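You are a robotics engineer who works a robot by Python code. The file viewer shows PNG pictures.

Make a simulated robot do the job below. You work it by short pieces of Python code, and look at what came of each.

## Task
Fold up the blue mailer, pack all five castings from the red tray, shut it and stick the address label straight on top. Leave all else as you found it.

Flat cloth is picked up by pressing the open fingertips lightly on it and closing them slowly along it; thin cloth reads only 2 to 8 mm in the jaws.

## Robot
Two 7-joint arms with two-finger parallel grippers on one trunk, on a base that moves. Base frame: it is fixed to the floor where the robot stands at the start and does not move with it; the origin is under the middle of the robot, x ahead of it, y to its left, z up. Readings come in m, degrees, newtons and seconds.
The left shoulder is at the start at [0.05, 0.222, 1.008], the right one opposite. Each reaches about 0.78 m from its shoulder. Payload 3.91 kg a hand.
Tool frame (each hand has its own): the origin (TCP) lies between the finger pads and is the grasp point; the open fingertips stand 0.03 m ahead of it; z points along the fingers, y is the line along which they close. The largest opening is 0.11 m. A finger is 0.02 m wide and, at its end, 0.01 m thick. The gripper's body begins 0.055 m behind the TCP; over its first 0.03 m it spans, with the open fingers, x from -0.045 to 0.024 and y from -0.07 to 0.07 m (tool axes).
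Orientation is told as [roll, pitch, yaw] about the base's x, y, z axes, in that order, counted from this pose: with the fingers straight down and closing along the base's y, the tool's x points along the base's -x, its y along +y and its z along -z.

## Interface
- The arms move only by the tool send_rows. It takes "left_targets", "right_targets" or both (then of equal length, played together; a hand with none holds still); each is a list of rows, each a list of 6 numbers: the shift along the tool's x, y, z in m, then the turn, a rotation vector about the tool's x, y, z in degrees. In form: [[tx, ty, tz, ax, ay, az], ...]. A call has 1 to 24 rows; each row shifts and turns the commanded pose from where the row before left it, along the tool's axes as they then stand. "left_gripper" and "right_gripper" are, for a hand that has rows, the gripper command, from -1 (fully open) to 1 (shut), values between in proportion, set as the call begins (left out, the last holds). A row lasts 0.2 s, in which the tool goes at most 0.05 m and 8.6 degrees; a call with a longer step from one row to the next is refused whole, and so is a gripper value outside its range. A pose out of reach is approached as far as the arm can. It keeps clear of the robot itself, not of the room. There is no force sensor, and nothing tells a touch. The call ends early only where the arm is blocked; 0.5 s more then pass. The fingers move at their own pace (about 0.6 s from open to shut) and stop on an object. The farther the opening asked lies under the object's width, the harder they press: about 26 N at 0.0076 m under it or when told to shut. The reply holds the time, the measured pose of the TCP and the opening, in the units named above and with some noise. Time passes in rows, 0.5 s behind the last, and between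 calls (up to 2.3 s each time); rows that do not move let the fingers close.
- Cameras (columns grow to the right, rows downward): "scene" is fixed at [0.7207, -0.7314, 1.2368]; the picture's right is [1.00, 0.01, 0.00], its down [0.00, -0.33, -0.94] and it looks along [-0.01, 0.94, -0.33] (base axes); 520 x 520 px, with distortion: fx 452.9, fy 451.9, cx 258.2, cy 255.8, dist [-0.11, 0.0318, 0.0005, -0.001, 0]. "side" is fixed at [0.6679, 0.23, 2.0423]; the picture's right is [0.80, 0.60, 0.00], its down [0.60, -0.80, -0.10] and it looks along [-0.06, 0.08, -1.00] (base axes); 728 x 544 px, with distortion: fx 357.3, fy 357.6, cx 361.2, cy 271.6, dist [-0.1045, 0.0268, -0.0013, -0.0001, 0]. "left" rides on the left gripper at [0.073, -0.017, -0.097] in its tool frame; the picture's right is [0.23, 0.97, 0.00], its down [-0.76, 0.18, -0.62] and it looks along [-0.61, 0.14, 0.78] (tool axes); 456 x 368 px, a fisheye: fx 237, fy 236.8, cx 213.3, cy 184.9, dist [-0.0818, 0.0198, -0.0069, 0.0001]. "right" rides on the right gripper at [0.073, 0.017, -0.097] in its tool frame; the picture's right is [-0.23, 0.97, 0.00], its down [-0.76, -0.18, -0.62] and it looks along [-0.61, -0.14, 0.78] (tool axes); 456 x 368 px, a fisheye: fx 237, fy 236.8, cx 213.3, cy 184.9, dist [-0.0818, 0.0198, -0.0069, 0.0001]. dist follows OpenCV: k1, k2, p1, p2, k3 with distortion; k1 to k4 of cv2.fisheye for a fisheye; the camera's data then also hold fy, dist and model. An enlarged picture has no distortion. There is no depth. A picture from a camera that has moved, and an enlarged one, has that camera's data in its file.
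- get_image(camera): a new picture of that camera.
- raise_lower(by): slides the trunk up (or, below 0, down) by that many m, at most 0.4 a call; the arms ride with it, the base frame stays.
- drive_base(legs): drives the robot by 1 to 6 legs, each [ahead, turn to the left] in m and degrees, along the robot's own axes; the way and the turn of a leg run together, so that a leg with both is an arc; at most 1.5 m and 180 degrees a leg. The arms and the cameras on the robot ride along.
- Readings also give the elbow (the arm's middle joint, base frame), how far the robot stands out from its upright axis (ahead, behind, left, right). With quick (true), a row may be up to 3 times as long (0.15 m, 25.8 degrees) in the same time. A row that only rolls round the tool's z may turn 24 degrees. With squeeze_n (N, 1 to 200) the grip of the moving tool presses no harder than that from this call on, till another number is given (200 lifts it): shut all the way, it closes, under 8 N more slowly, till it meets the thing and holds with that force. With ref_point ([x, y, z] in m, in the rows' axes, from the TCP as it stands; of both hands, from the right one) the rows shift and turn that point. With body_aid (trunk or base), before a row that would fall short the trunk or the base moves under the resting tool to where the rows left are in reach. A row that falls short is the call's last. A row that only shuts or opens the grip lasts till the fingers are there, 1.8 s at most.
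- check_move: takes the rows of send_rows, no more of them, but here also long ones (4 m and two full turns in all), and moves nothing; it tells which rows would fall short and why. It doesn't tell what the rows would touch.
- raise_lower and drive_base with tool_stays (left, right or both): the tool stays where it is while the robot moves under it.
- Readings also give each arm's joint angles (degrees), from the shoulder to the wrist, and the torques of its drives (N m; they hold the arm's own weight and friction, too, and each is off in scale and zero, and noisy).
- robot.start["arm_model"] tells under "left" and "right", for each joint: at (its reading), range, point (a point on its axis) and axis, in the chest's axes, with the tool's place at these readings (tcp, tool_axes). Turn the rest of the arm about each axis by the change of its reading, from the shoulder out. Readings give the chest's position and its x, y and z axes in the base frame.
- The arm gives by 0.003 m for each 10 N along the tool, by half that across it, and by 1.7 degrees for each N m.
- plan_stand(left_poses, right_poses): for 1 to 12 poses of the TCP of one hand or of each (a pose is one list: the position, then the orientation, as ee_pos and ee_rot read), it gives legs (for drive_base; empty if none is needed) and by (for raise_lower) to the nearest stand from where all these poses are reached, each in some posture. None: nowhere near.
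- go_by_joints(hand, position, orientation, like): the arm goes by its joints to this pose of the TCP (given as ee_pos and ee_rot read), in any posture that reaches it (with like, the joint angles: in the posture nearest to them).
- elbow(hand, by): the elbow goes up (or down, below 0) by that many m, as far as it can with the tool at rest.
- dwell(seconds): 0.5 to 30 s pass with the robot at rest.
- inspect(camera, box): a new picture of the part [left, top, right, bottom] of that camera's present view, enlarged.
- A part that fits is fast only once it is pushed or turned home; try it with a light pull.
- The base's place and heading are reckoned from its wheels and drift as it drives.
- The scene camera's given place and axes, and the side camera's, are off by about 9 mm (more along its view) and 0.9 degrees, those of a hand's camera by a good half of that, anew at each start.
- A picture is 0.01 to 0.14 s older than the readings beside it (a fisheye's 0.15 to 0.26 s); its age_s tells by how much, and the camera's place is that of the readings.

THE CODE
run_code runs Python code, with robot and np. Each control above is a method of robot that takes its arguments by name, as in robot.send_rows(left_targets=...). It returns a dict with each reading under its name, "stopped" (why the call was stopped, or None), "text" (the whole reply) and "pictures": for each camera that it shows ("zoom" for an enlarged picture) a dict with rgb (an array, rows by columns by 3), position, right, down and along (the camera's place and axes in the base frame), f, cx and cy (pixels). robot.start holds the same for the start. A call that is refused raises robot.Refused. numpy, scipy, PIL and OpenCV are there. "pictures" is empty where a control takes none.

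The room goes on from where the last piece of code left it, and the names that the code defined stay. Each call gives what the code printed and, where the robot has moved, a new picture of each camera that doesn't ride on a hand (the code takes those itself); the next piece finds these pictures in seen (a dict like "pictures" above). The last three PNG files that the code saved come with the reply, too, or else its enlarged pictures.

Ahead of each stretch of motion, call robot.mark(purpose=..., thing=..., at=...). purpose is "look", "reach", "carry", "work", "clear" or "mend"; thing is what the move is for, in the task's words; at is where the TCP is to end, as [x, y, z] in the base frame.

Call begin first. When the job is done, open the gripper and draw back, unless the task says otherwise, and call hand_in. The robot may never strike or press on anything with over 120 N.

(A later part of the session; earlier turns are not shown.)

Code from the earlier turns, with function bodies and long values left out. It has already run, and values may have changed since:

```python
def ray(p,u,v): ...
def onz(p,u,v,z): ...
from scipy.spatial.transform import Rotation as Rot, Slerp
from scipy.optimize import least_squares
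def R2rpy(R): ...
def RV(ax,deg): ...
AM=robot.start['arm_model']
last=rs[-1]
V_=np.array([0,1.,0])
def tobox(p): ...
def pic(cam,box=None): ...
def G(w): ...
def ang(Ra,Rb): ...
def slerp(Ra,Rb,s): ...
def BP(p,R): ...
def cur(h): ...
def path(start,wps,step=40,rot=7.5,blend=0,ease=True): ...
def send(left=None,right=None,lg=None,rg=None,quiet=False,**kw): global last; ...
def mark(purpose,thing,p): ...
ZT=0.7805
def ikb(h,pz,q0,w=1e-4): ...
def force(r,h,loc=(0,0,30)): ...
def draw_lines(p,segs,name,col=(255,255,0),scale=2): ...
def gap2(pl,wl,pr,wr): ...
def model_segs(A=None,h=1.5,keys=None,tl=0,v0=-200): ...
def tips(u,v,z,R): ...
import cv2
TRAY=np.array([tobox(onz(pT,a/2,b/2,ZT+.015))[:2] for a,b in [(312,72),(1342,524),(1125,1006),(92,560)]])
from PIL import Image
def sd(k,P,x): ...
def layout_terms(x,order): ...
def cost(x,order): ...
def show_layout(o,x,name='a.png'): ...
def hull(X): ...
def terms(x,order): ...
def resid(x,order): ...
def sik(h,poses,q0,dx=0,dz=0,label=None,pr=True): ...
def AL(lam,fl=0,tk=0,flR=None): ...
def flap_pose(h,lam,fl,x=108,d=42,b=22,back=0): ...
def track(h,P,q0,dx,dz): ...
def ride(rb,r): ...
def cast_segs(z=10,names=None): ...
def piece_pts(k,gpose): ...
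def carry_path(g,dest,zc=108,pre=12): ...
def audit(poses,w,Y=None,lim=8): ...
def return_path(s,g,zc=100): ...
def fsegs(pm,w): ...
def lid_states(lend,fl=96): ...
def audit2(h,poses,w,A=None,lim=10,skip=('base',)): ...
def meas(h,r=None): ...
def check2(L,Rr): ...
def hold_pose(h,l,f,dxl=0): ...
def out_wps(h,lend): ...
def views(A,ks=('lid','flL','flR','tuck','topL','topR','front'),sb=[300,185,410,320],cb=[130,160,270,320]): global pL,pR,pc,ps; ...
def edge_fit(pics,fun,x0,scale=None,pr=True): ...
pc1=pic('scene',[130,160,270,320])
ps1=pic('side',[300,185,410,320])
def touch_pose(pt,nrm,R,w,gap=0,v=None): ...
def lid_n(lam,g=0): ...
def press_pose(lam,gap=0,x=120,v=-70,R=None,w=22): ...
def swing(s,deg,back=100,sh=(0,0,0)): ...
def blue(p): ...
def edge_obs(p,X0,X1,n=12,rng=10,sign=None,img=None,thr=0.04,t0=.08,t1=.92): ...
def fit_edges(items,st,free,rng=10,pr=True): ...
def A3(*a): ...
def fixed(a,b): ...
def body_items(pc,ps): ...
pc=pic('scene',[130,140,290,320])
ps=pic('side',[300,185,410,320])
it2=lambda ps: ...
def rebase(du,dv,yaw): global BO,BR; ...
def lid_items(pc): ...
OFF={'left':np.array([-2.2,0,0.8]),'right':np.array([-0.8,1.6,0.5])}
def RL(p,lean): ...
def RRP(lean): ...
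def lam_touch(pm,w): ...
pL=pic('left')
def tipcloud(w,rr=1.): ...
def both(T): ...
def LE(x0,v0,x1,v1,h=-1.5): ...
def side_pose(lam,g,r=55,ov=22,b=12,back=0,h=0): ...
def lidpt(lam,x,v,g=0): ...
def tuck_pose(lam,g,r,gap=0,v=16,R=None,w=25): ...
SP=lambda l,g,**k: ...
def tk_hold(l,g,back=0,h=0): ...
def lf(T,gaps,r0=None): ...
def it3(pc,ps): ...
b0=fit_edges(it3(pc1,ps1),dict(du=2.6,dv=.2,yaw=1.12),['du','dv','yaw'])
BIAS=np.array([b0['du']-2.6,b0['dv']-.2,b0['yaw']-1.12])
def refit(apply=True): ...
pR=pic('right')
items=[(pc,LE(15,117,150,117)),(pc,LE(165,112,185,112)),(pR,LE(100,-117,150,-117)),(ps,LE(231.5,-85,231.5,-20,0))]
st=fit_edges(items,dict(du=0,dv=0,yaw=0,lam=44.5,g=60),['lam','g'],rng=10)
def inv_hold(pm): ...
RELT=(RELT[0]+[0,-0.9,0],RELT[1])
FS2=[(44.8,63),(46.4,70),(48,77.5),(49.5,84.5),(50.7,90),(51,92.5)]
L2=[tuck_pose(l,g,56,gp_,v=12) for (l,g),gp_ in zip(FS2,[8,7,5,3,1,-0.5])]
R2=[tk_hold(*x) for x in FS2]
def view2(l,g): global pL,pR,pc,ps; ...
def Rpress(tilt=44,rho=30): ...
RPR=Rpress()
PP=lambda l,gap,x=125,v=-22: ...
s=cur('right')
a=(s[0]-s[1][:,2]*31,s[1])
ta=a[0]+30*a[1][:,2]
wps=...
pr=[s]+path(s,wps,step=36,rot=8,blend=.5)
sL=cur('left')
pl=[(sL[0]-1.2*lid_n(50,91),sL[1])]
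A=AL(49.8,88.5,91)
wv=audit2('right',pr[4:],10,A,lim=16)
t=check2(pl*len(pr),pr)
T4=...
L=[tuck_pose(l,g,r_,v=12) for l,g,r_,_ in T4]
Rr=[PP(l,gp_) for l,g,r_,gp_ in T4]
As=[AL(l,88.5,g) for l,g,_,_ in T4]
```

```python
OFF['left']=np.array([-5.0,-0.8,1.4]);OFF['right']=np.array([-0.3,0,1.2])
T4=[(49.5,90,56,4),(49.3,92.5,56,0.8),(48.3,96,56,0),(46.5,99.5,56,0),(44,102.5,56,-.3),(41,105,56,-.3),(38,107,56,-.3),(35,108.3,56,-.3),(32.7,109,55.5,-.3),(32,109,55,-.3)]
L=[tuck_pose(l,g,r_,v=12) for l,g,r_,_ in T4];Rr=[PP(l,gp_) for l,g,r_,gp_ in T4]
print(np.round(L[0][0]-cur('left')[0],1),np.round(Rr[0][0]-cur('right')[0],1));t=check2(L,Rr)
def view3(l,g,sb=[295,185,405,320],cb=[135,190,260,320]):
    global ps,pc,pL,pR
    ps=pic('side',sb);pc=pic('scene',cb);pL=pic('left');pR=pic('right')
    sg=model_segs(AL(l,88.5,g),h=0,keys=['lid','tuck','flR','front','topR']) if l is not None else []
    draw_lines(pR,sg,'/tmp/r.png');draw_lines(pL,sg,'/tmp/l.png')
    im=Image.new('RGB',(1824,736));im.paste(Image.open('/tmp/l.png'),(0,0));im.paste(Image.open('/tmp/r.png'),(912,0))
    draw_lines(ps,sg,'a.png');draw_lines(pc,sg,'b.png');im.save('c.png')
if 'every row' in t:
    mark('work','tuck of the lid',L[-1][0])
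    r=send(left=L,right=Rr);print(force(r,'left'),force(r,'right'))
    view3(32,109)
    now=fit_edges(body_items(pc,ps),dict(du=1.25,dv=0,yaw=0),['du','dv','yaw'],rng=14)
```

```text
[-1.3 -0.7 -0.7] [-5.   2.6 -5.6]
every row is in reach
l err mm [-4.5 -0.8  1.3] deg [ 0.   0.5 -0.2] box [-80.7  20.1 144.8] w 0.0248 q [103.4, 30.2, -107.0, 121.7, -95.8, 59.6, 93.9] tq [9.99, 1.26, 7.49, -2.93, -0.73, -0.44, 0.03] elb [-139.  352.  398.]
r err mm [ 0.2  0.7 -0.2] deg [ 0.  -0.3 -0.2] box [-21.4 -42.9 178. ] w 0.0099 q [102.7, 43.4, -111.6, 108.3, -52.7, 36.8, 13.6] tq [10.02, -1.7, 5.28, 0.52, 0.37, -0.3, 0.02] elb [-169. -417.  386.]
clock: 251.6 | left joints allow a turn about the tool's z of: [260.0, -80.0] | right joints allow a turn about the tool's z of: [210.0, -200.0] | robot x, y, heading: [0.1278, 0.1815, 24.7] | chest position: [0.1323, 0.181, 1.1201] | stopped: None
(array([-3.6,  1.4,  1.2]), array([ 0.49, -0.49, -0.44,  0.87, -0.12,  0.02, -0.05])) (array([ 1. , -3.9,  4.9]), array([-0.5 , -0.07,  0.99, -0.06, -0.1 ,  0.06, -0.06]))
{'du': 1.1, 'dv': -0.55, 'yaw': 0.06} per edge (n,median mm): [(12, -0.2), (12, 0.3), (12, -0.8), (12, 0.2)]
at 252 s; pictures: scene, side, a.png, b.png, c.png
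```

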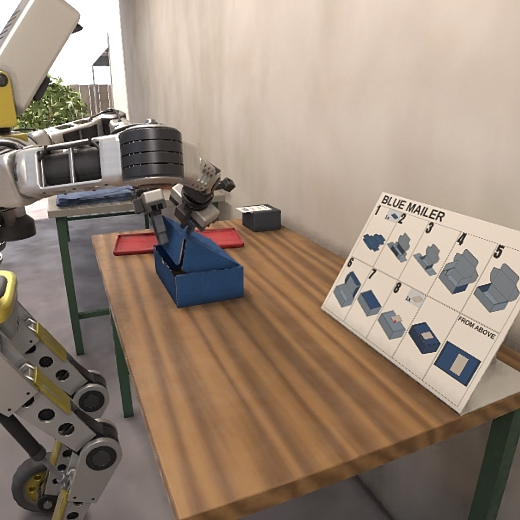

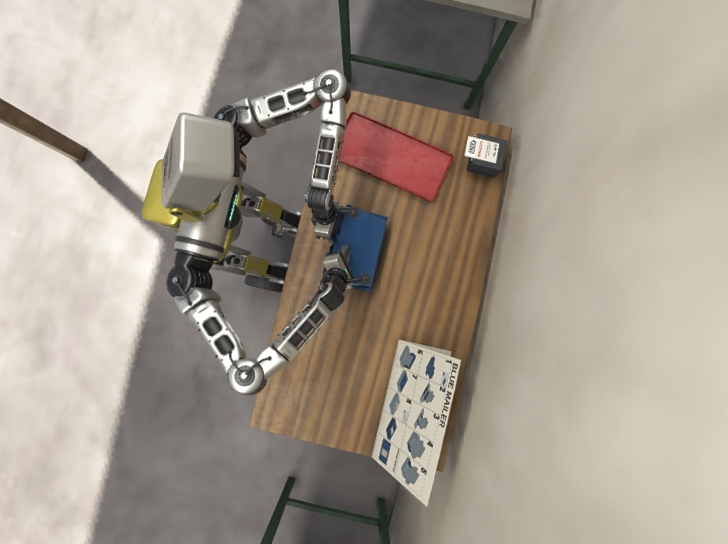

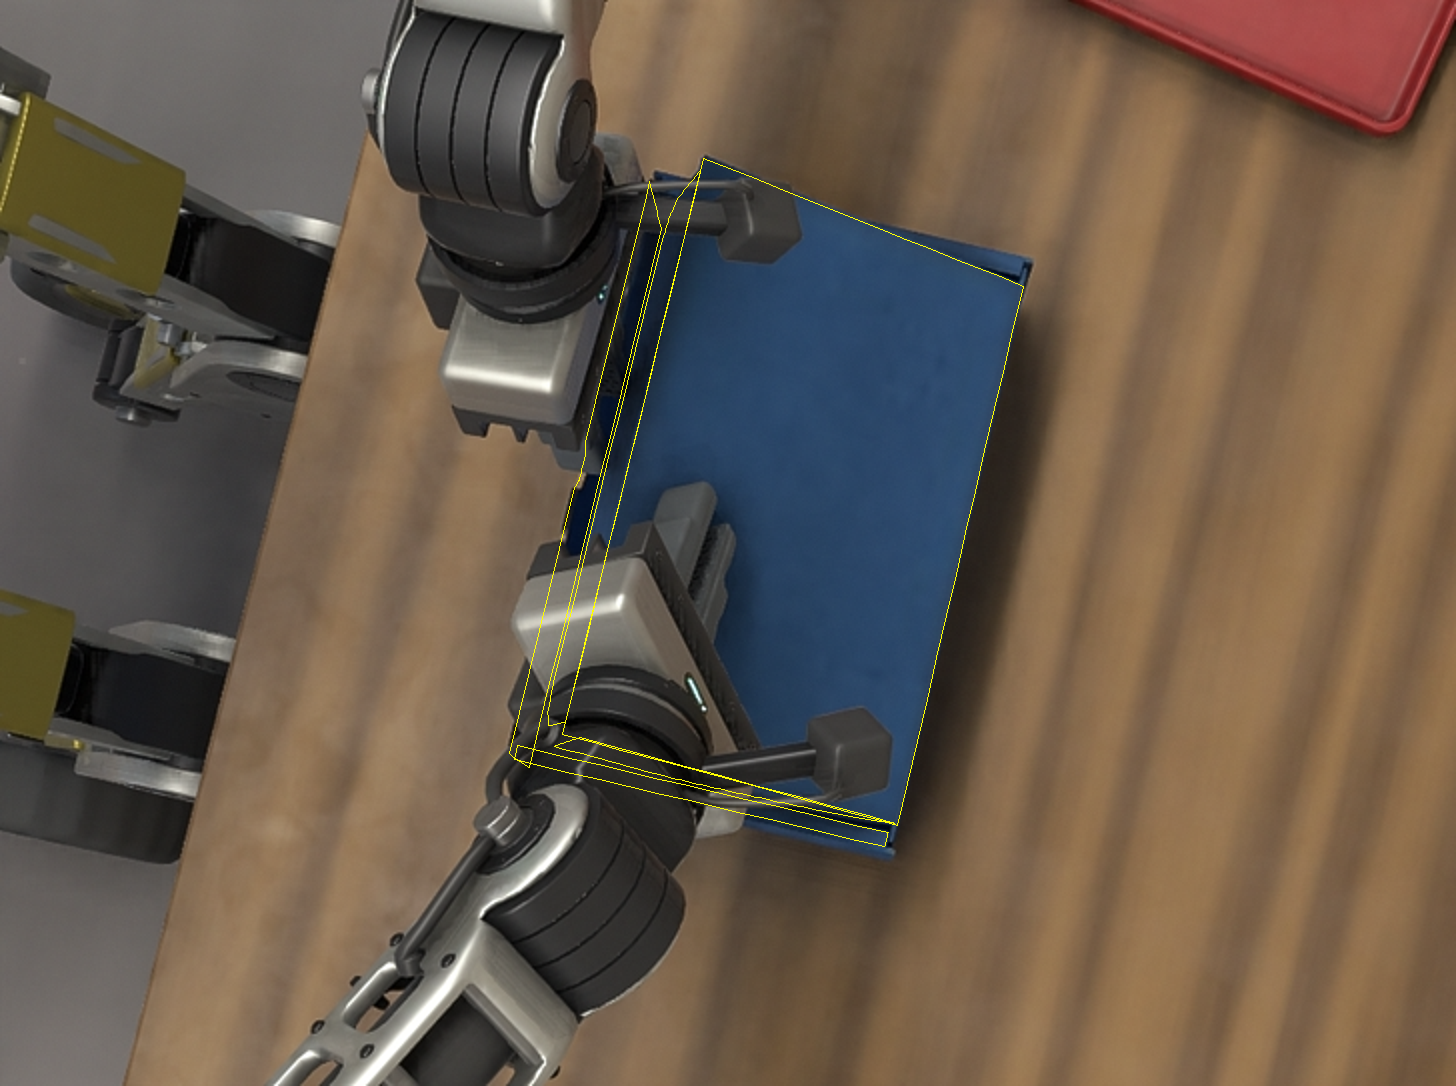

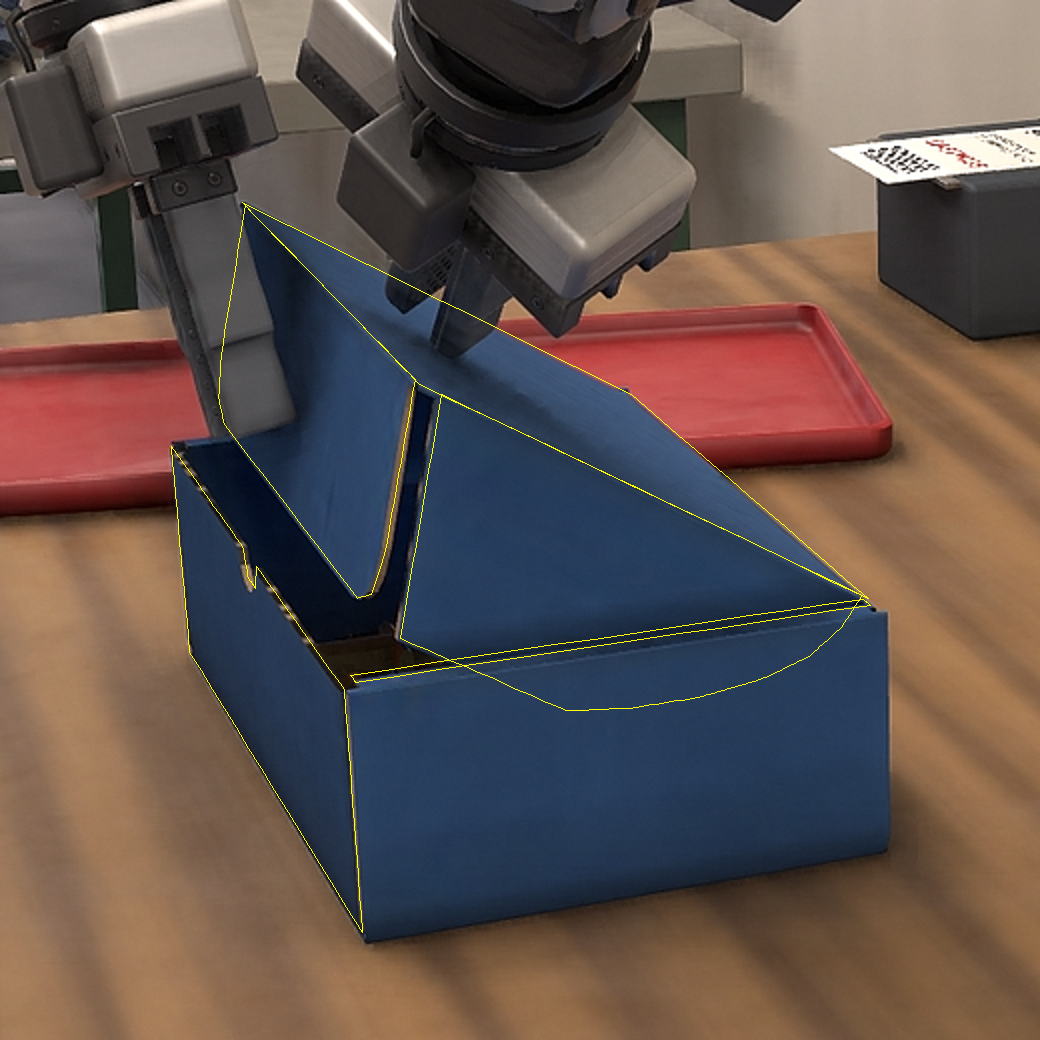

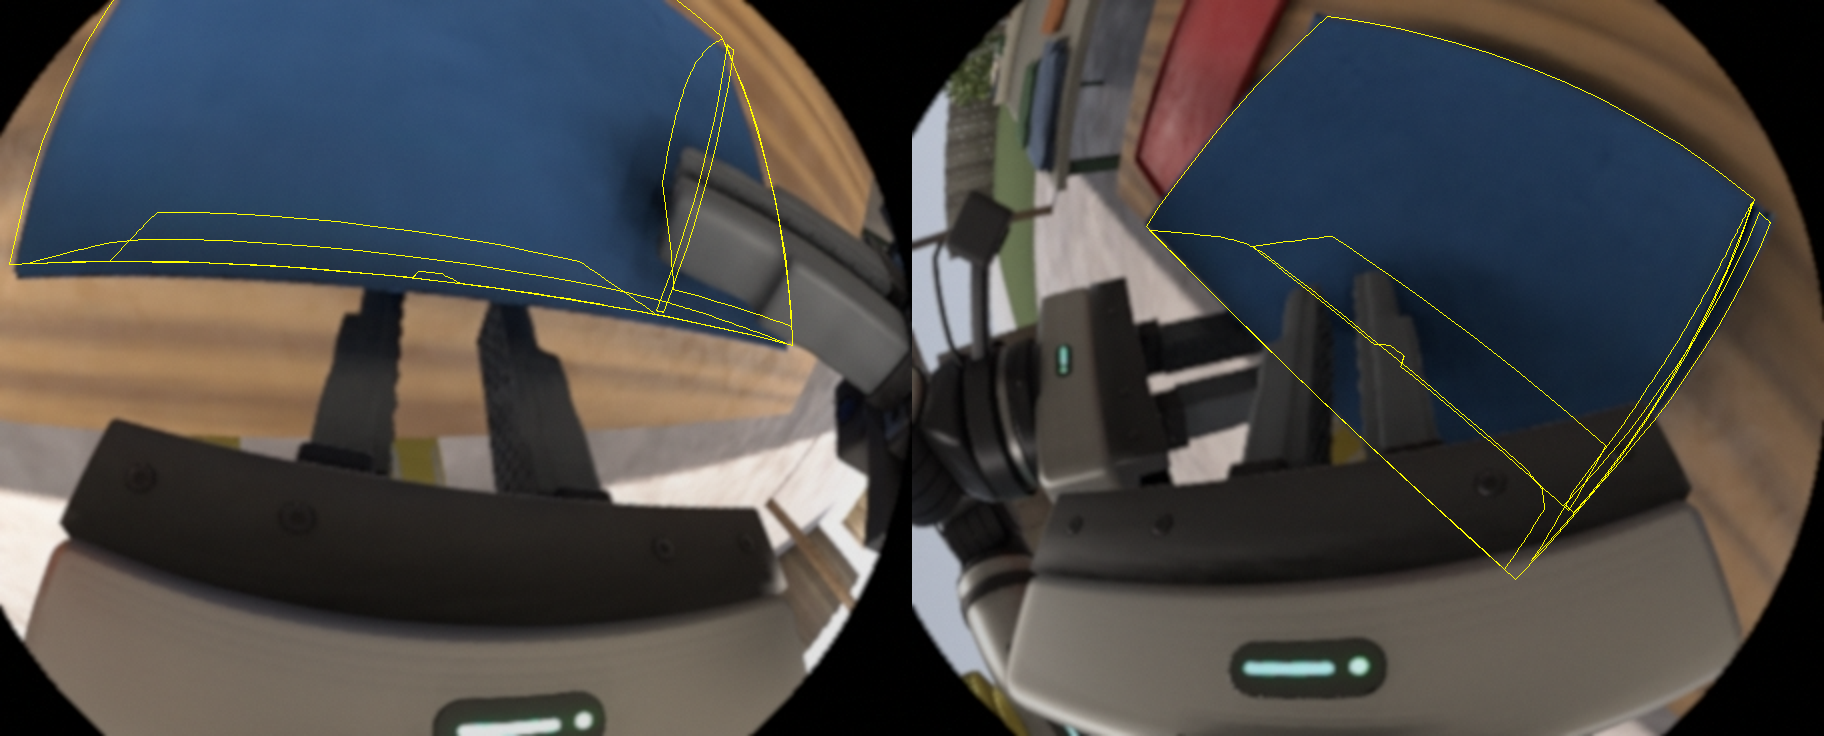

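```python
OFF['right']=np.array([0.2,0.6,0.3]);OFF['left']=np.array([-4.5,-0.8,1.3])
T5=[(31,109,54.5),(28.5,109,52.5),(25.5,108.5,50),(22.5,107.5,46.5),(20,106.5,43)]
L=[tuck_pose(l,g,r_,v=12) for l,g,r_ in T5];Rr=[PP(l,-.3) for l,g,r_ in T5]
e=L[-1];L+=[(e[0]+d,e[1]) for d in([-4,0,0],[-12,2,3],[-22,8,10],[-30,18,18],[-34,28,24],[-35,33,27],[-35,34,28])]
Rr+=[PP(l,-.5,x=x) for l,x in((18,125),(15,125),(11.5,125),(8,125),(5,125),(2.5,125),(1,125))]
t=check2(L,Rr);print([gap2(x,25,y,10) for x,y in zip(L,Rr)])
if 'every row' in t:
    mark('work','lid of the mailer',Rr[-1][0])
    r=send(left=L,right=Rr);print(force(r,'left'),force(r,'right'),lam_touch(meas('right'),10))
    view3(1.5,91)
    now=fit_edges(body_items(pc,ps),dict(du=1.25,dv=0,yaw=0),['du','dv','yaw'],rng=14)
```

```text
every row is in reach
[36, 34, 33, 31, 30, 31, 35, 42, 52, 63, 69, 71]
l err mm [-2.3 -0.7  1.9] deg [-0.2  0.2 -0.3] box [-119.5   54.3  152.4] w 0.0248 q [106.2, 38.1, -107.9, 133.2, -97.8, 60.6, 97.7] tq [8.79, 0.07, 6.8, -1.85, -0.15, -0.41, 0.02] elb [-161.  386.  403.]
r err mm [ 0.1 -0.7  0.3] deg [ 0.1 -0.1 -0. ] box [-42.1 -44.9 115.5] w 0.0095 q [96.2, 43.2, -115.9, 110.5, -58.7, 28.8, 12.6] tq [10.39, -0.53, 5.07, -1.15, -0.04, -0.31, -0.11] elb [-161. -420.  354.]
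clock: 254.5 | left joints allow a turn about the tool's z of: [270.0, -70.0] | right joints allow a turn about the tool's z of: [220.0, -190.0] | robot x, y, heading: [0.1277, 0.1815, 24.7] | chest position: [0.1321, 0.1812, 1.1197] | stopped: None
(array([-0.2,  0.8, -0.4]), array([ 0.2 ,  0.05, -0.37,  1.12, -0.14, -0.01, -0.04])) (array([-1.8, -0.7,  5. ]), array([-0.63,  0.51,  0.65,  0.59, -0.13, -0.03,  0.07])) [  0.8 125.1]
{'du': 1.07, 'dv': -0.5, 'yaw': 0.08} per edge (n,median mm): [(12, -0.2), (12, 0.3), (12, -0.8), (12, 0.2)]
at 254 s; pictures: scene, side, a.png, b.png, c.png
```

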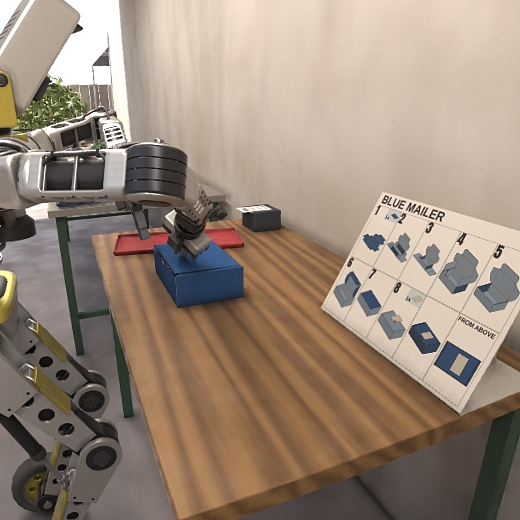

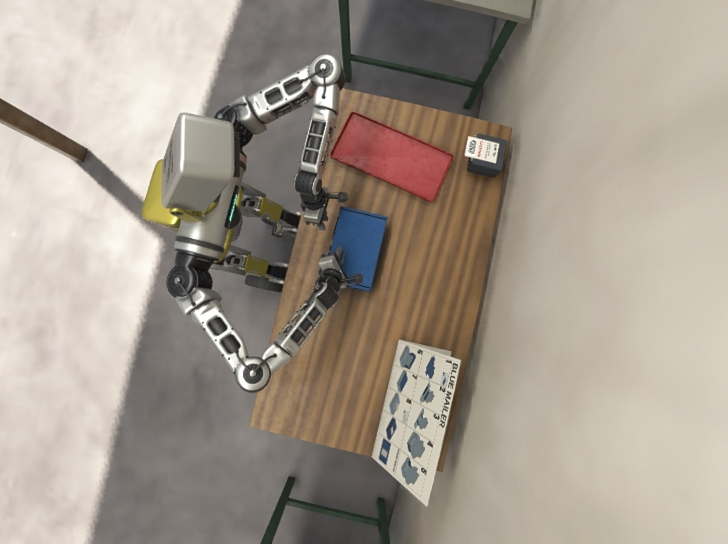

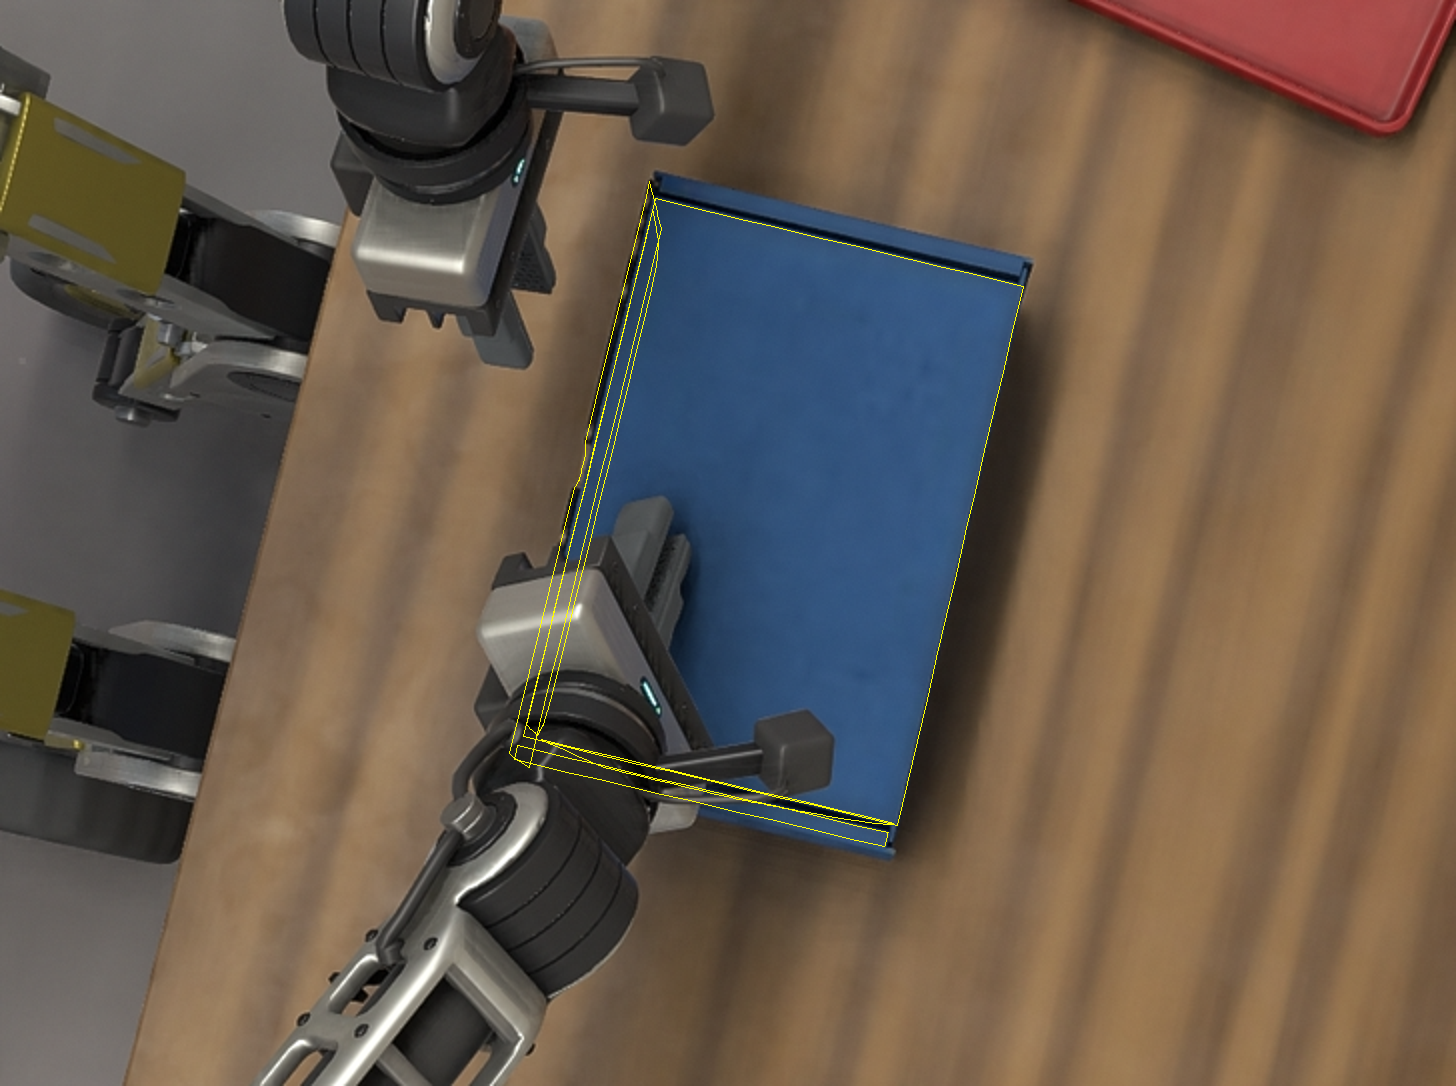

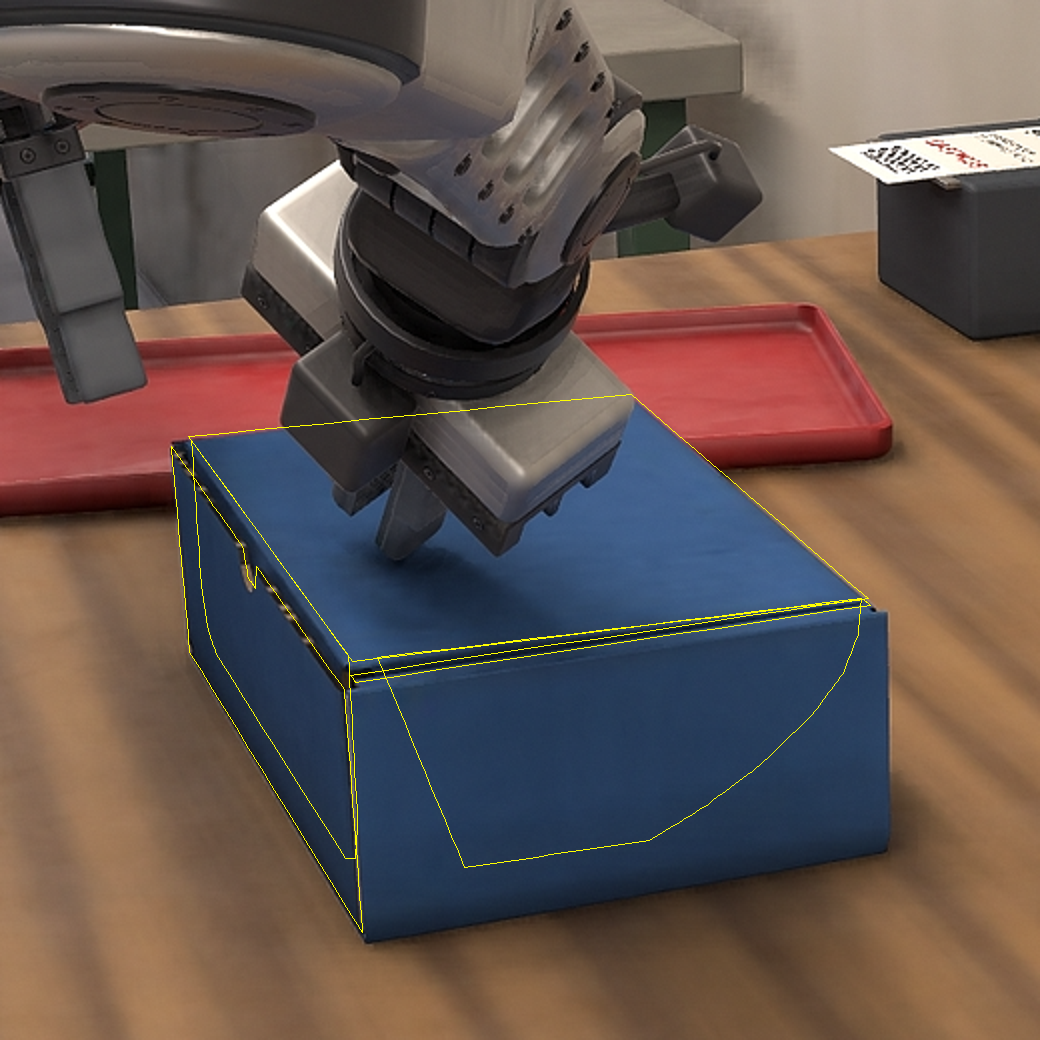

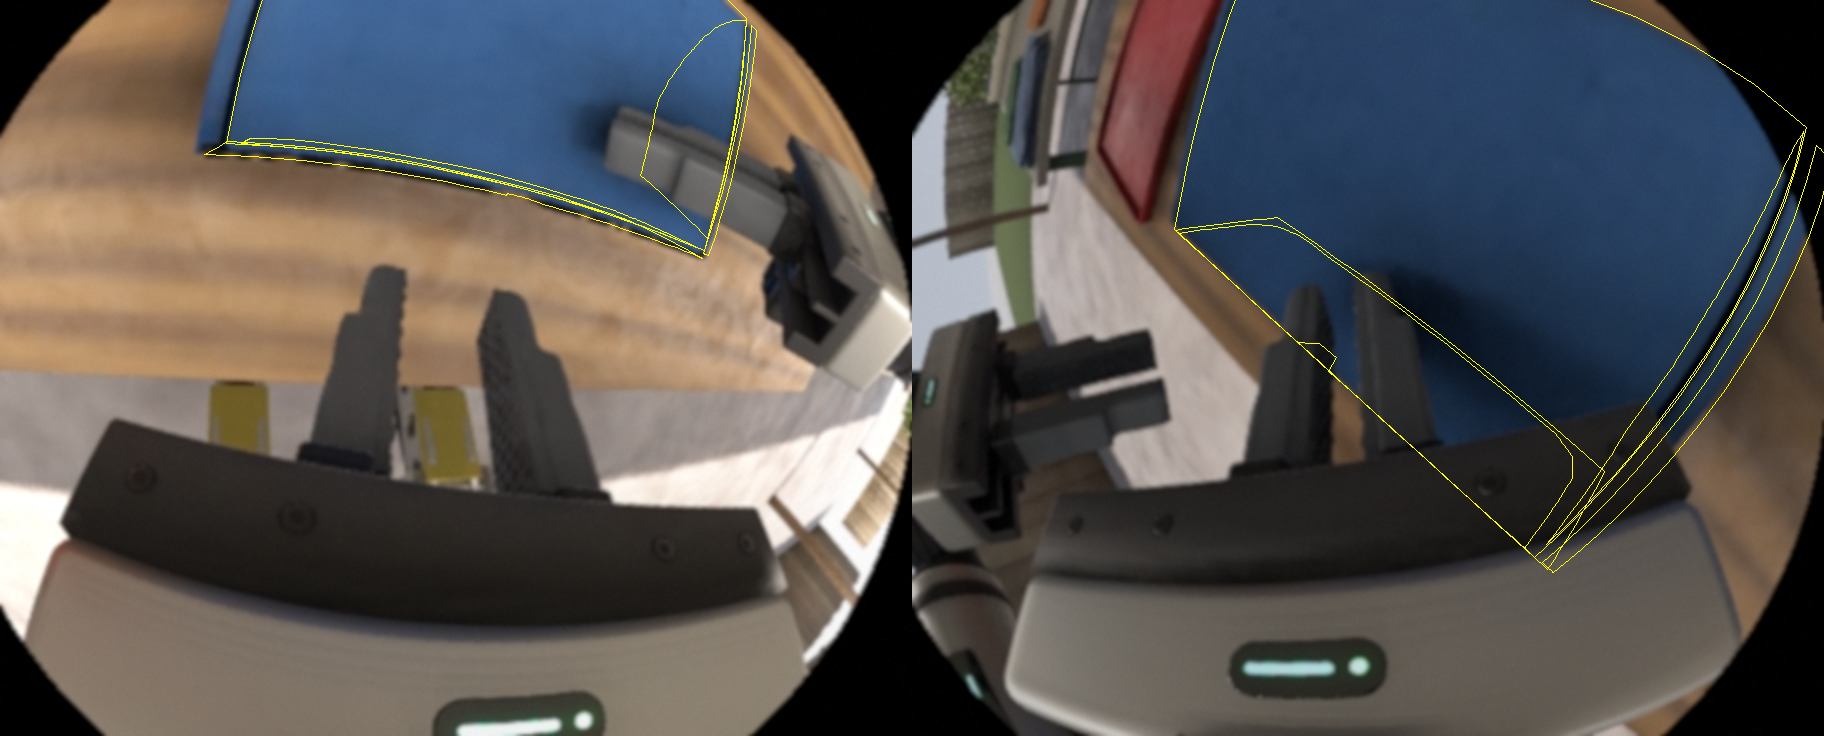

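```python
pd_s=pic('side',[455,125,515,185]);pd_c=pic('scene',[228,192,290,240])
Image.fromarray(pd_s['rgb']).resize((1000,1000)).save('a.png');Image.fromarray(pd_c['rgb']).resize((1040,1040)).save('b.png');print(pd_s['rgb'].shape,pd_c['rgb'].shape)
Image.fromarray(pic('scene',[365,275,500,410])['rgb']).resize((1040,1040)).save('c.png')
```

```text
(543, 728, 3) (520, 520, 3)
at 254 s; pictures: a.png, b.png, c.png
```

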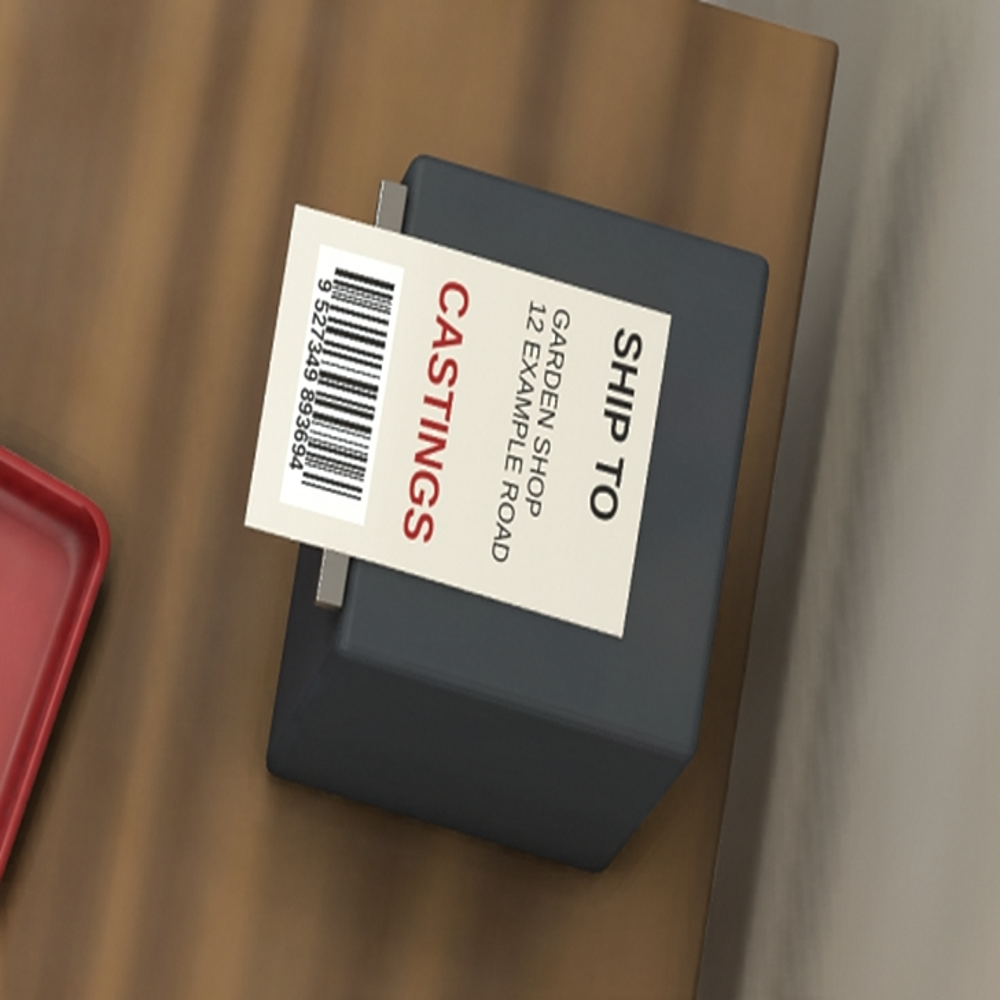

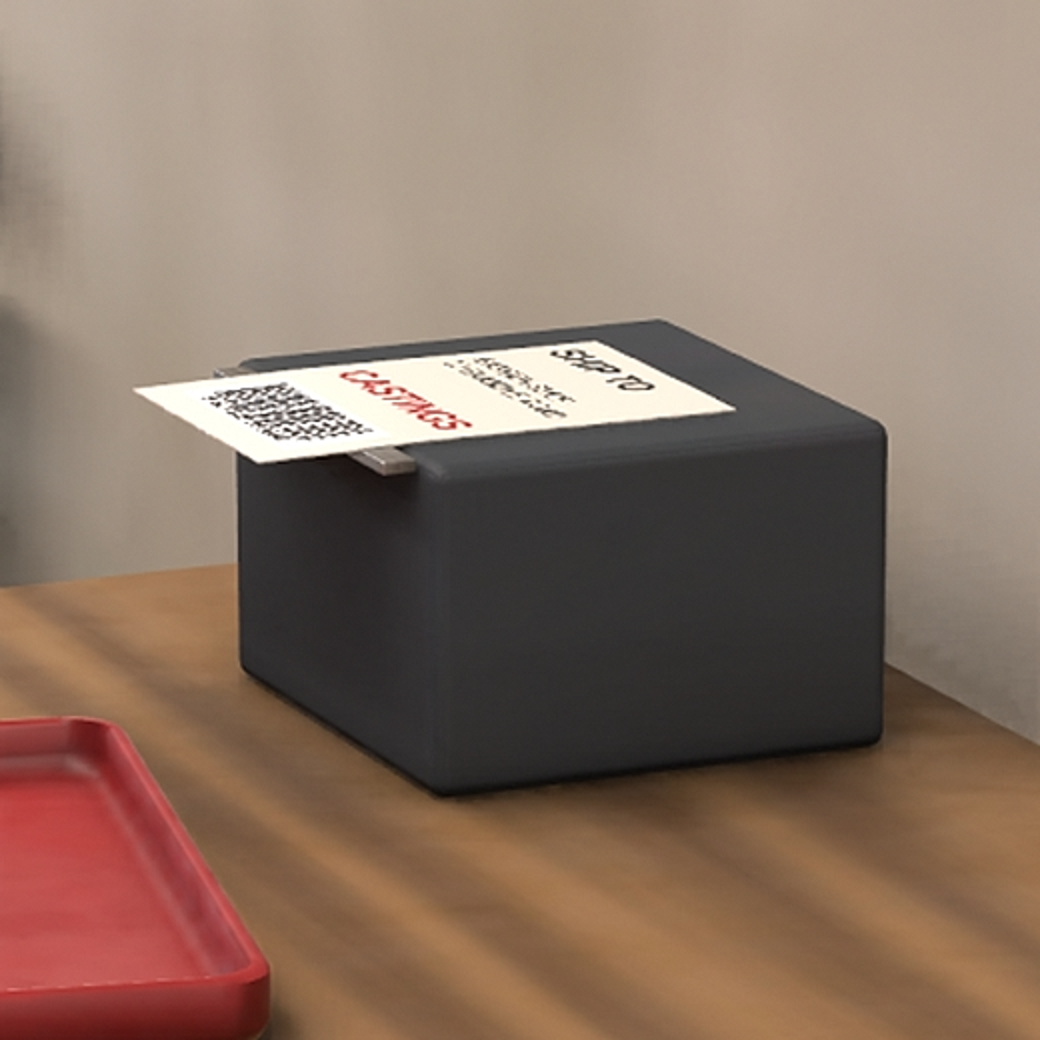

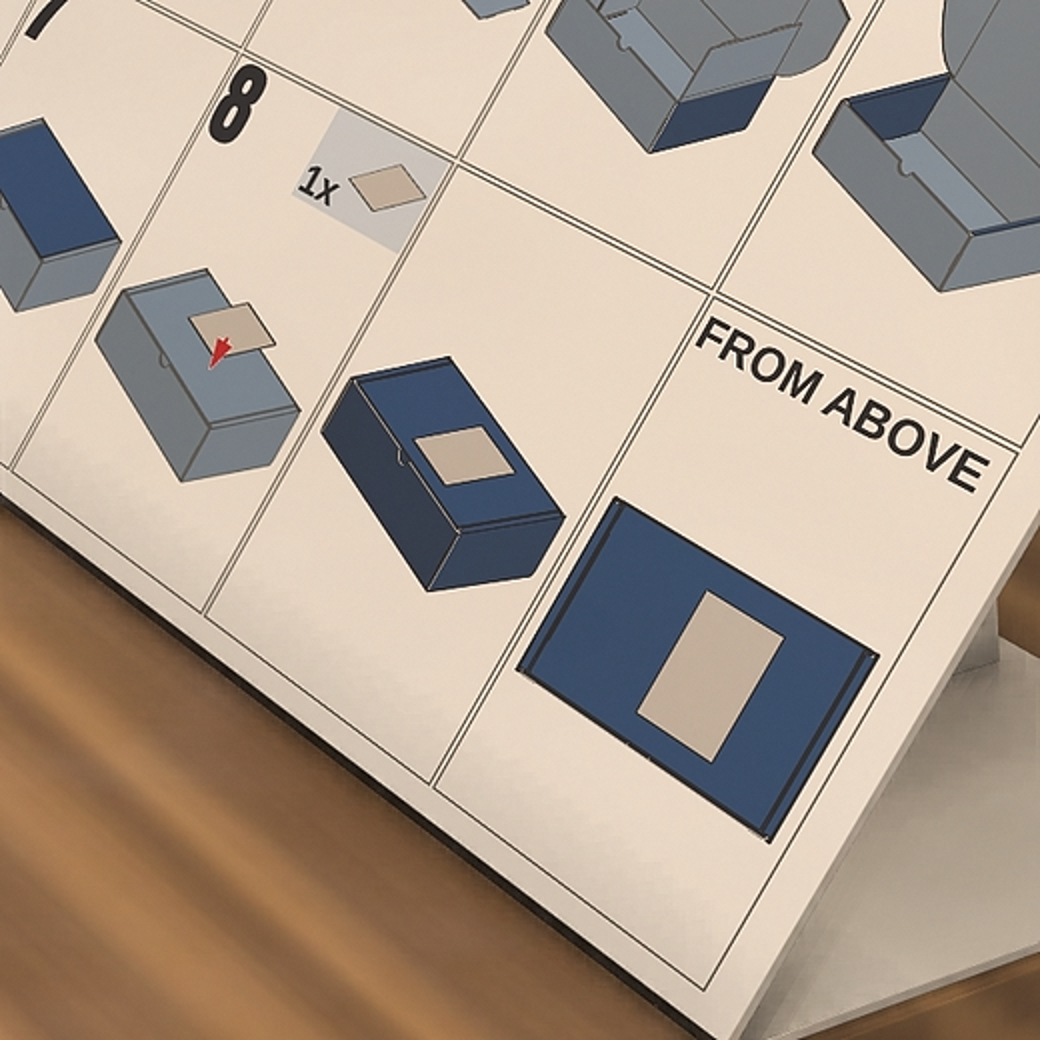

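```python
Hm=cv2.getPerspectiveTransform(np.float32([(617,497),(878,656),(770,842),(516,668)]),np.float32([(82.8,128.5),(82.8,-128.5),(-82.8,-128.5),(-82.8,128.5)]))
print('label on sheet (u,v):',np.round(cv2.perspectiveTransform(np.float32([[(708,590),(785,636),(713,763),(637,712)]]),Hm)[0],1).tolist())
S_=lambda x,y:((x+.5)*728/1000-.5,(y+.5)*543/1000-.5);C_=lambda x,y:((x+.5)/2-.5,(y+.5)/2-.5)
pts={'nearL':((296,204),(133,388)),'nearR':((245,525),(257,463)),'farR':((622,637),(736,408)),'farL':((671,314),(596,340)),'barR front':((315,600),(386,466)),'barL front':((382,180),(214,370))}
LAB={}
for k,(a,b) in pts.items():
    o1,d1=ray(pd_s,*S_(*a));o2,d2=ray(pd_c,*C_(*b))
    t_=np.linalg.lstsq(np.c_[d1,-d2],o2-o1,rcond=None)[0];X1,X2=o1+d1*t_[0],o2+d2*t_[1];LAB[k]=(X1+X2)/2
    print(k,np.round(tobox(LAB[k]),1),'miss',round(np.linalg.norm(X1-X2)*1000,1),'side only at z=72',np.round(tobox(onz(pd_s,*S_(*a),ZT+.072)),1))
print('tray',[np.round(tobox(np.array([0.5357,0.3685,0.7805])+np.array([[0.9111,-0.4121,0],[0.4121,0.9111,0],[0,0,1]])@np.array([a,b,0])/1000),0)[:2].tolist() for a,b in np.array(TRAY)[:,:2]])
```

```text
label on sheet (u,v): [[56.79999923706055, 18.0], [58.0, -56.599998474121094], [-56.900001525878906, -58.099998474121094], [-57.0, 17.5]]
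nearL [298.8 485.8  72. ] miss 0.8 side only at z=72 [298.4 485.9  72. ]
nearR [298.8 410.2  71.5] miss 0.2 side only at z=72 [298.6 409.9  72. ]
farR [412.4 409.7  73. ] miss 0.7 side only at z=72 [412.3 410.4  72. ]
farL [412.5 486.   72.6] miss 1.1 side only at z=72 [412.2 486.5  72. ]
barR front [323.1 398.   71.1] miss 1.5 side only at z=72 [322.2 397.8  72. ]
barL front [322.8 497.4  71.5] miss 0.9 side only at z=72 [322.3 497.3  72. ]
tray [[-136.0, 513.0], [271.0, 431.0], [231.0, 236.0], [-171.0, 313.0]]
at 254 s; pictures: none, as the robot has not moved
```

```python
def RH(pitch,yaw=0,side=-1):
    z=np.array([1.,0,0]);x=np.array([0,side*1.,0]);R=np.stack([x,np.cross(z,x),z],1)
    return RV([0,0,1],yaw)@RV(V_,pitch)@R
print(np.round(RH(10)[:,2],2))
qL=last['left_joint angles'];rs=np.random.default_rng(1)
def ik_multi(h,pz,dx,dz,n=14):
    out=[];rg=np.array(AM[h]['range'])
    for i in range(n):
        q0=np.array([95,45,-100,70,-90,30,0.])+rs.normal(size=7)*[15,20,25,20,70,50,90]
        q,e,el=ikb(h,(pz[0]-[dx,0,dz],pz[1]),np.clip(q0,rg[:,0]+3,rg[:,1]-3),.01)
        if e<1: out.append((min((q-rg[:,0]).min(),(rg[:,1]-q).min()),q,el+[dx,0,dz]))
    return sorted(out,key=lambda o:-o[0])
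for side in(-1,1):
    print('camera side',side)
    for dz in(-60,-110,-160):
        pk=tips(317.7,448,72.2,RH(6,0,side));s_=sik('left',[tips(150,350,180,slerp(cur('left')[1],pk[1],.5)),tips(250,440,110,slerp(cur('left')[1],pk[1],.8)),pk],qL,0,dz,pr=False)
        q,e,el=ikb('left',(pk[0]-[0,0,dz],pk[1]),s_[-1],.02);print(' pick dz',dz,np.round(q),round(e,1),np.round(el+[0,0,dz]))
        for dx in(0,-80,-140):
            pl_=tips(-38,-19.5,100,RH(11,0,side));P_=[(pk[0]*(1-a)+(pl_[0]-[dx,0,0]+[0,0,40*4*a*(1-a)])*a,slerp(pk[1],pl_[1],a)) for a in np.linspace(.1,1,10)]
            E,Q=track('left',P_,q,0,dz);print('    place dx',dx,np.round(Q[-1]),np.round(E.max(),1))
```

```text
[ 0.98  0.   -0.17]
camera side -1
 pick dz -60 [  64.   36.  -66.   27. -159.  -14.  -40.] 0.0 [-169.  376.  175.]
    place dx 0 [ -37.  -21.  -30.  125. -162.    4. -141.] 67.6
    place dx -80 [ -15.  -21.  -20.  115. -162.   14. -131.] 76.3
    place dx -140 [  -1.  -21.  -14.  105. -162.   18. -126.] 76.7
 pick dz -110 [  68.   42.  -70.   40. -159.   -6.  -36.] 0.0 [-182.  404.  147.]
    place dx 0 [ -36.  -21.  -33.  131. -162.    8. -142.] 82.0
    place dx -80 [ -11.  -21.  -20.  121. -162.   23. -129.] 88.9
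    place dx -140 [   3.  -21.  -14.  110. -162.   27. -124.] 87.5
 pick dz -160 [  77.   47.  -82.   46. -151.   -2.  -35.] 0.0 [-186.  420.  133.]
    place dx 0 [ 124.   -7. -116.  131. -136.  106.   52.] 26.5
    place dx -80 [ 128.   -5. -127.  120. -141.   88.   49.] 24.4
    place dx -140 [ 126.   -3. -131.  110. -144.   78.   45.] 22.8
camera side 1
 pick dz -60 [ 57.  31. -31.  27. -39.  15. -10.] 0.0 [-170.  361.  152.]
    place dx 0 [  32.    9.  -80.  125.  -45. -100.  -25.] 0.0
    place dx -80 [ 41.  11. -74. 114. -34. -91. -20.] 0.0
    place dx -140 [ 46.  11. -72. 104. -28. -83. -17.] 0.0
 pick dz -110 [ 61.  39. -47.  40. -51.   8.  18.] 0.0 [-183.  394.  123.]
    place dx 0 [  47.    7.  -83.  129.  -33. -113.  -23.] 0.0
    place dx -80 [  68.   13.  -89.  118.  -11. -104.   -4.] 0.0
    place dx -140 [ 71.  14. -89. 107.  -7. -93.  -2.] 0.0
 pick dz -160 [ 73.  46. -71.  46. -59.   3.  45.] 0.0 [-187.  418.  119.]
    place dx 0 [ 115.   -2. -112.  131.   37. -113.   43.] 0.0
    place dx -80 [  98.   10. -104.  120.   16. -105.   19.] 0.0
    place dx -140 [ 100.   11. -106.  110.   17.  -92.   18.] 0.0
at 254 s; pictures: none, as the robot has not moved
```

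```python
sL=cur('left');sR=cur('right')
for dz in(0,60):
  for th in(11,20):
    up=np.array([0,0,dz]) if False else np.zeros(3)
    pk=tips(250,448,72.2+dz+20,RH(6,0,1));pl_=tips(-38,-19.5,82+96*np.sin(np.radians(th)),RH(th,0,1))
    Lp=[tips(-20,200,170,slerp(sL[1],pk[1],.3)),tips(130,350,170,slerp(sL[1],pk[1],.65)),pk]+[(pk[0]*(1-a)+(pl_[0]+[0,0,40*4*a*(1-a)+dz])*a,slerp(pk[1],pl_[1],a)) for a in np.linspace(.15,1,7)]
    Rp=[(sR[0]+[40,-60,70],sR[1])]*len(Lp)
    print('offset',dz,'tilt',th);check2(Lp,Rp)
def cv_(p): return [float(x) for x in np.r_[BP(*p)[0],R2rpy(BP(*p)[1])]]
pk=tips(317.7,448,72.2,RH(6,0,1));pl_=tips(-38,-19.5,100,RH(11,0,1))
print(robot.plan_stand(left_poses=[cv_(pk),cv_(pl_)])['text'])
print(robot.plan_stand(left_poses=[cv_(pk)])['text'])
print(robot.plan_stand(left_poses=[cv_(pl_)])['text'])
```

```text
offset 0 tilt 11
left hand would fall short: row 6, 7, 8, 9, 10 (row 6: the arm would meet the robot's body; short by 0.012 m and 0.0 degrees; another posture of the arm reaches the last pose; with body_aid the robot looks for a place from which the rows are in reach)
offset 0 tilt 20
left hand would fall short: row 6, 7, 8, 9, 10 (row 6: the arm would meet the robot's body; short by 0.026 m and 1.0 degrees; another posture of the arm reaches the last pose; with body_aid the robot looks for a place from which the rows are in reach)
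offset 60 tilt 11
left hand would fall short: row 6, 7, 8, 9, 10 (row 6: the arm would meet the robot's body; short by 0.032 m and 0.0 degrees; another posture of the arm reaches the last pose; with body_aid the robot looks for a place from which the rows are in reach)
offset 60 tilt 20
left hand would fall short: row 6, 7, 8, 9, 10 (row 6: the arm would meet the robot's body; short by 0.044 m and 1.0 degrees; another posture of the arm reaches the last pose; with body_aid the robot looks for a place from which the rows are in reach)
legs: [[0.0, 45.0], [0.1061, 0.0], [0.0, -45.0]]
by: -0.1
legs: [[0.0, 45.0], [0.1061, 0.0], [0.0, -45.0]]
by: -0.1
legs: []
by: 0.0
at 254 s; pictures: scene, side
```

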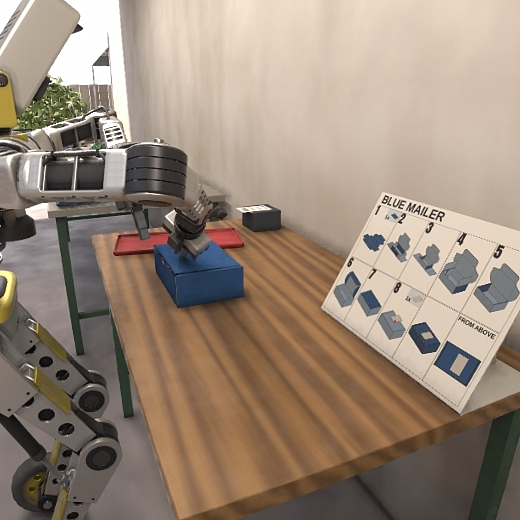

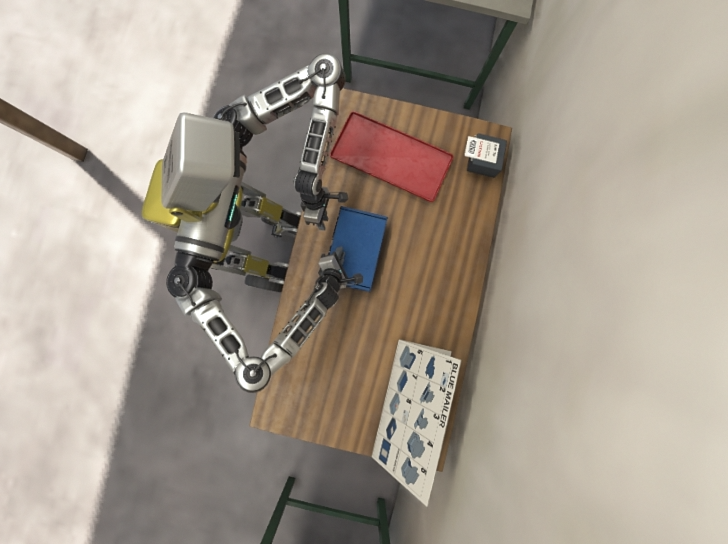

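```python
Rr=[PP(0,-.5),PP(-0.7,-.5),PP(-0.8,-.5)]
mark('work','lid of the mailer',Rr[-1][0])
r=send(right=Rr);print(force(r,'right'),lam_touch(meas('right'),10))
pc=pic('scene',[135,220,260,320]);Image.fromarray(pc['rgb']).resize((1040,1040)).save('b.png')
# the left hand's way: it ends 110 mm above its pre-grasp, as the trunk will sink by that
PK=RH(6,0,1);sL=cur('left');sR=cur('right')
preL=tips(240,440,72.2+110+14,PK)
wl=[tips(-30,190,175,slerp(sL[1],PK,.3)),tips(120,350,200,slerp(sL[1],PK,.68)),preL]
pl=path(sL,wl,step=42,rot=8,blend=1)
pr=path(sR,[(sR[0]+[0,-4,22],sR[1],14),(np.array([0,-250,245.]),sR[1])],step=30,blend=.8)
n=max(len(pl),len(pr));t=check2(pl+[pl[-1]]*(n-len(pl)),pr+[pr[-1]]*(n-len(pr)));print(len(pl),len(pr))
E,Q=track('left',pl,last['left_joint angles'],0,0);print(np.round(Q[::3]).astype(int),np.round(Q[-1]))
```

```text
l err mm [-2.2 -0.8  1.7] deg [ 0.   0.3 -0.2] box [-119.3   54.1  152.2] w 0.0248 q [106.1, 38.1, -107.9, 133.2, -97.8, 60.6, 97.7] tq [8.59, 0.25, 6.87, -1.4, -0.16, -0.44, 0.03] elb [-161.  383.  399.]
r err mm [0.4 1.6 2. ] deg [ 0.1 -0.2 -0. ] box [-41.8 -42.6 113.3] w 0.0096 q [95.9, 43.1, -116.1, 110.5, -59.0, 28.4, 12.6] tq [9.97, -0.89, 4.7, -0.4, -0.04, -0.28, -0.08] elb [-165. -416.  356.]
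clock: 255.2 | right joints allow a turn about the tool's z of: [220.0, -190.0] | robot x, y, heading: [0.1278, 0.1815, 24.7] | chest position: [0.1323, 0.1812, 1.1197] | stopped: None
(array([-1.3, -1.9,  6. ]), array([-0.69,  0.37,  0.79,  0.24, -0.08,  0.01,  0.04])) [ -0.2 124.7]
every row is in reach
16 12
[[ 106   41 -108  134  -99   60   98]
 [ 108   68 -109  137 -104   53   90]
 [ 106   83 -110  127 -104   38   83]
 [ 102   83 -111  110 -108   18   90]
 [  60   72  -69   91 -152    9  137]
 [  44   57  -42   75 -162   10  138]] [  44.   57.  -42.   75. -162.   10.  138.]
at 255 s; pictures: scene, side, b.png
```

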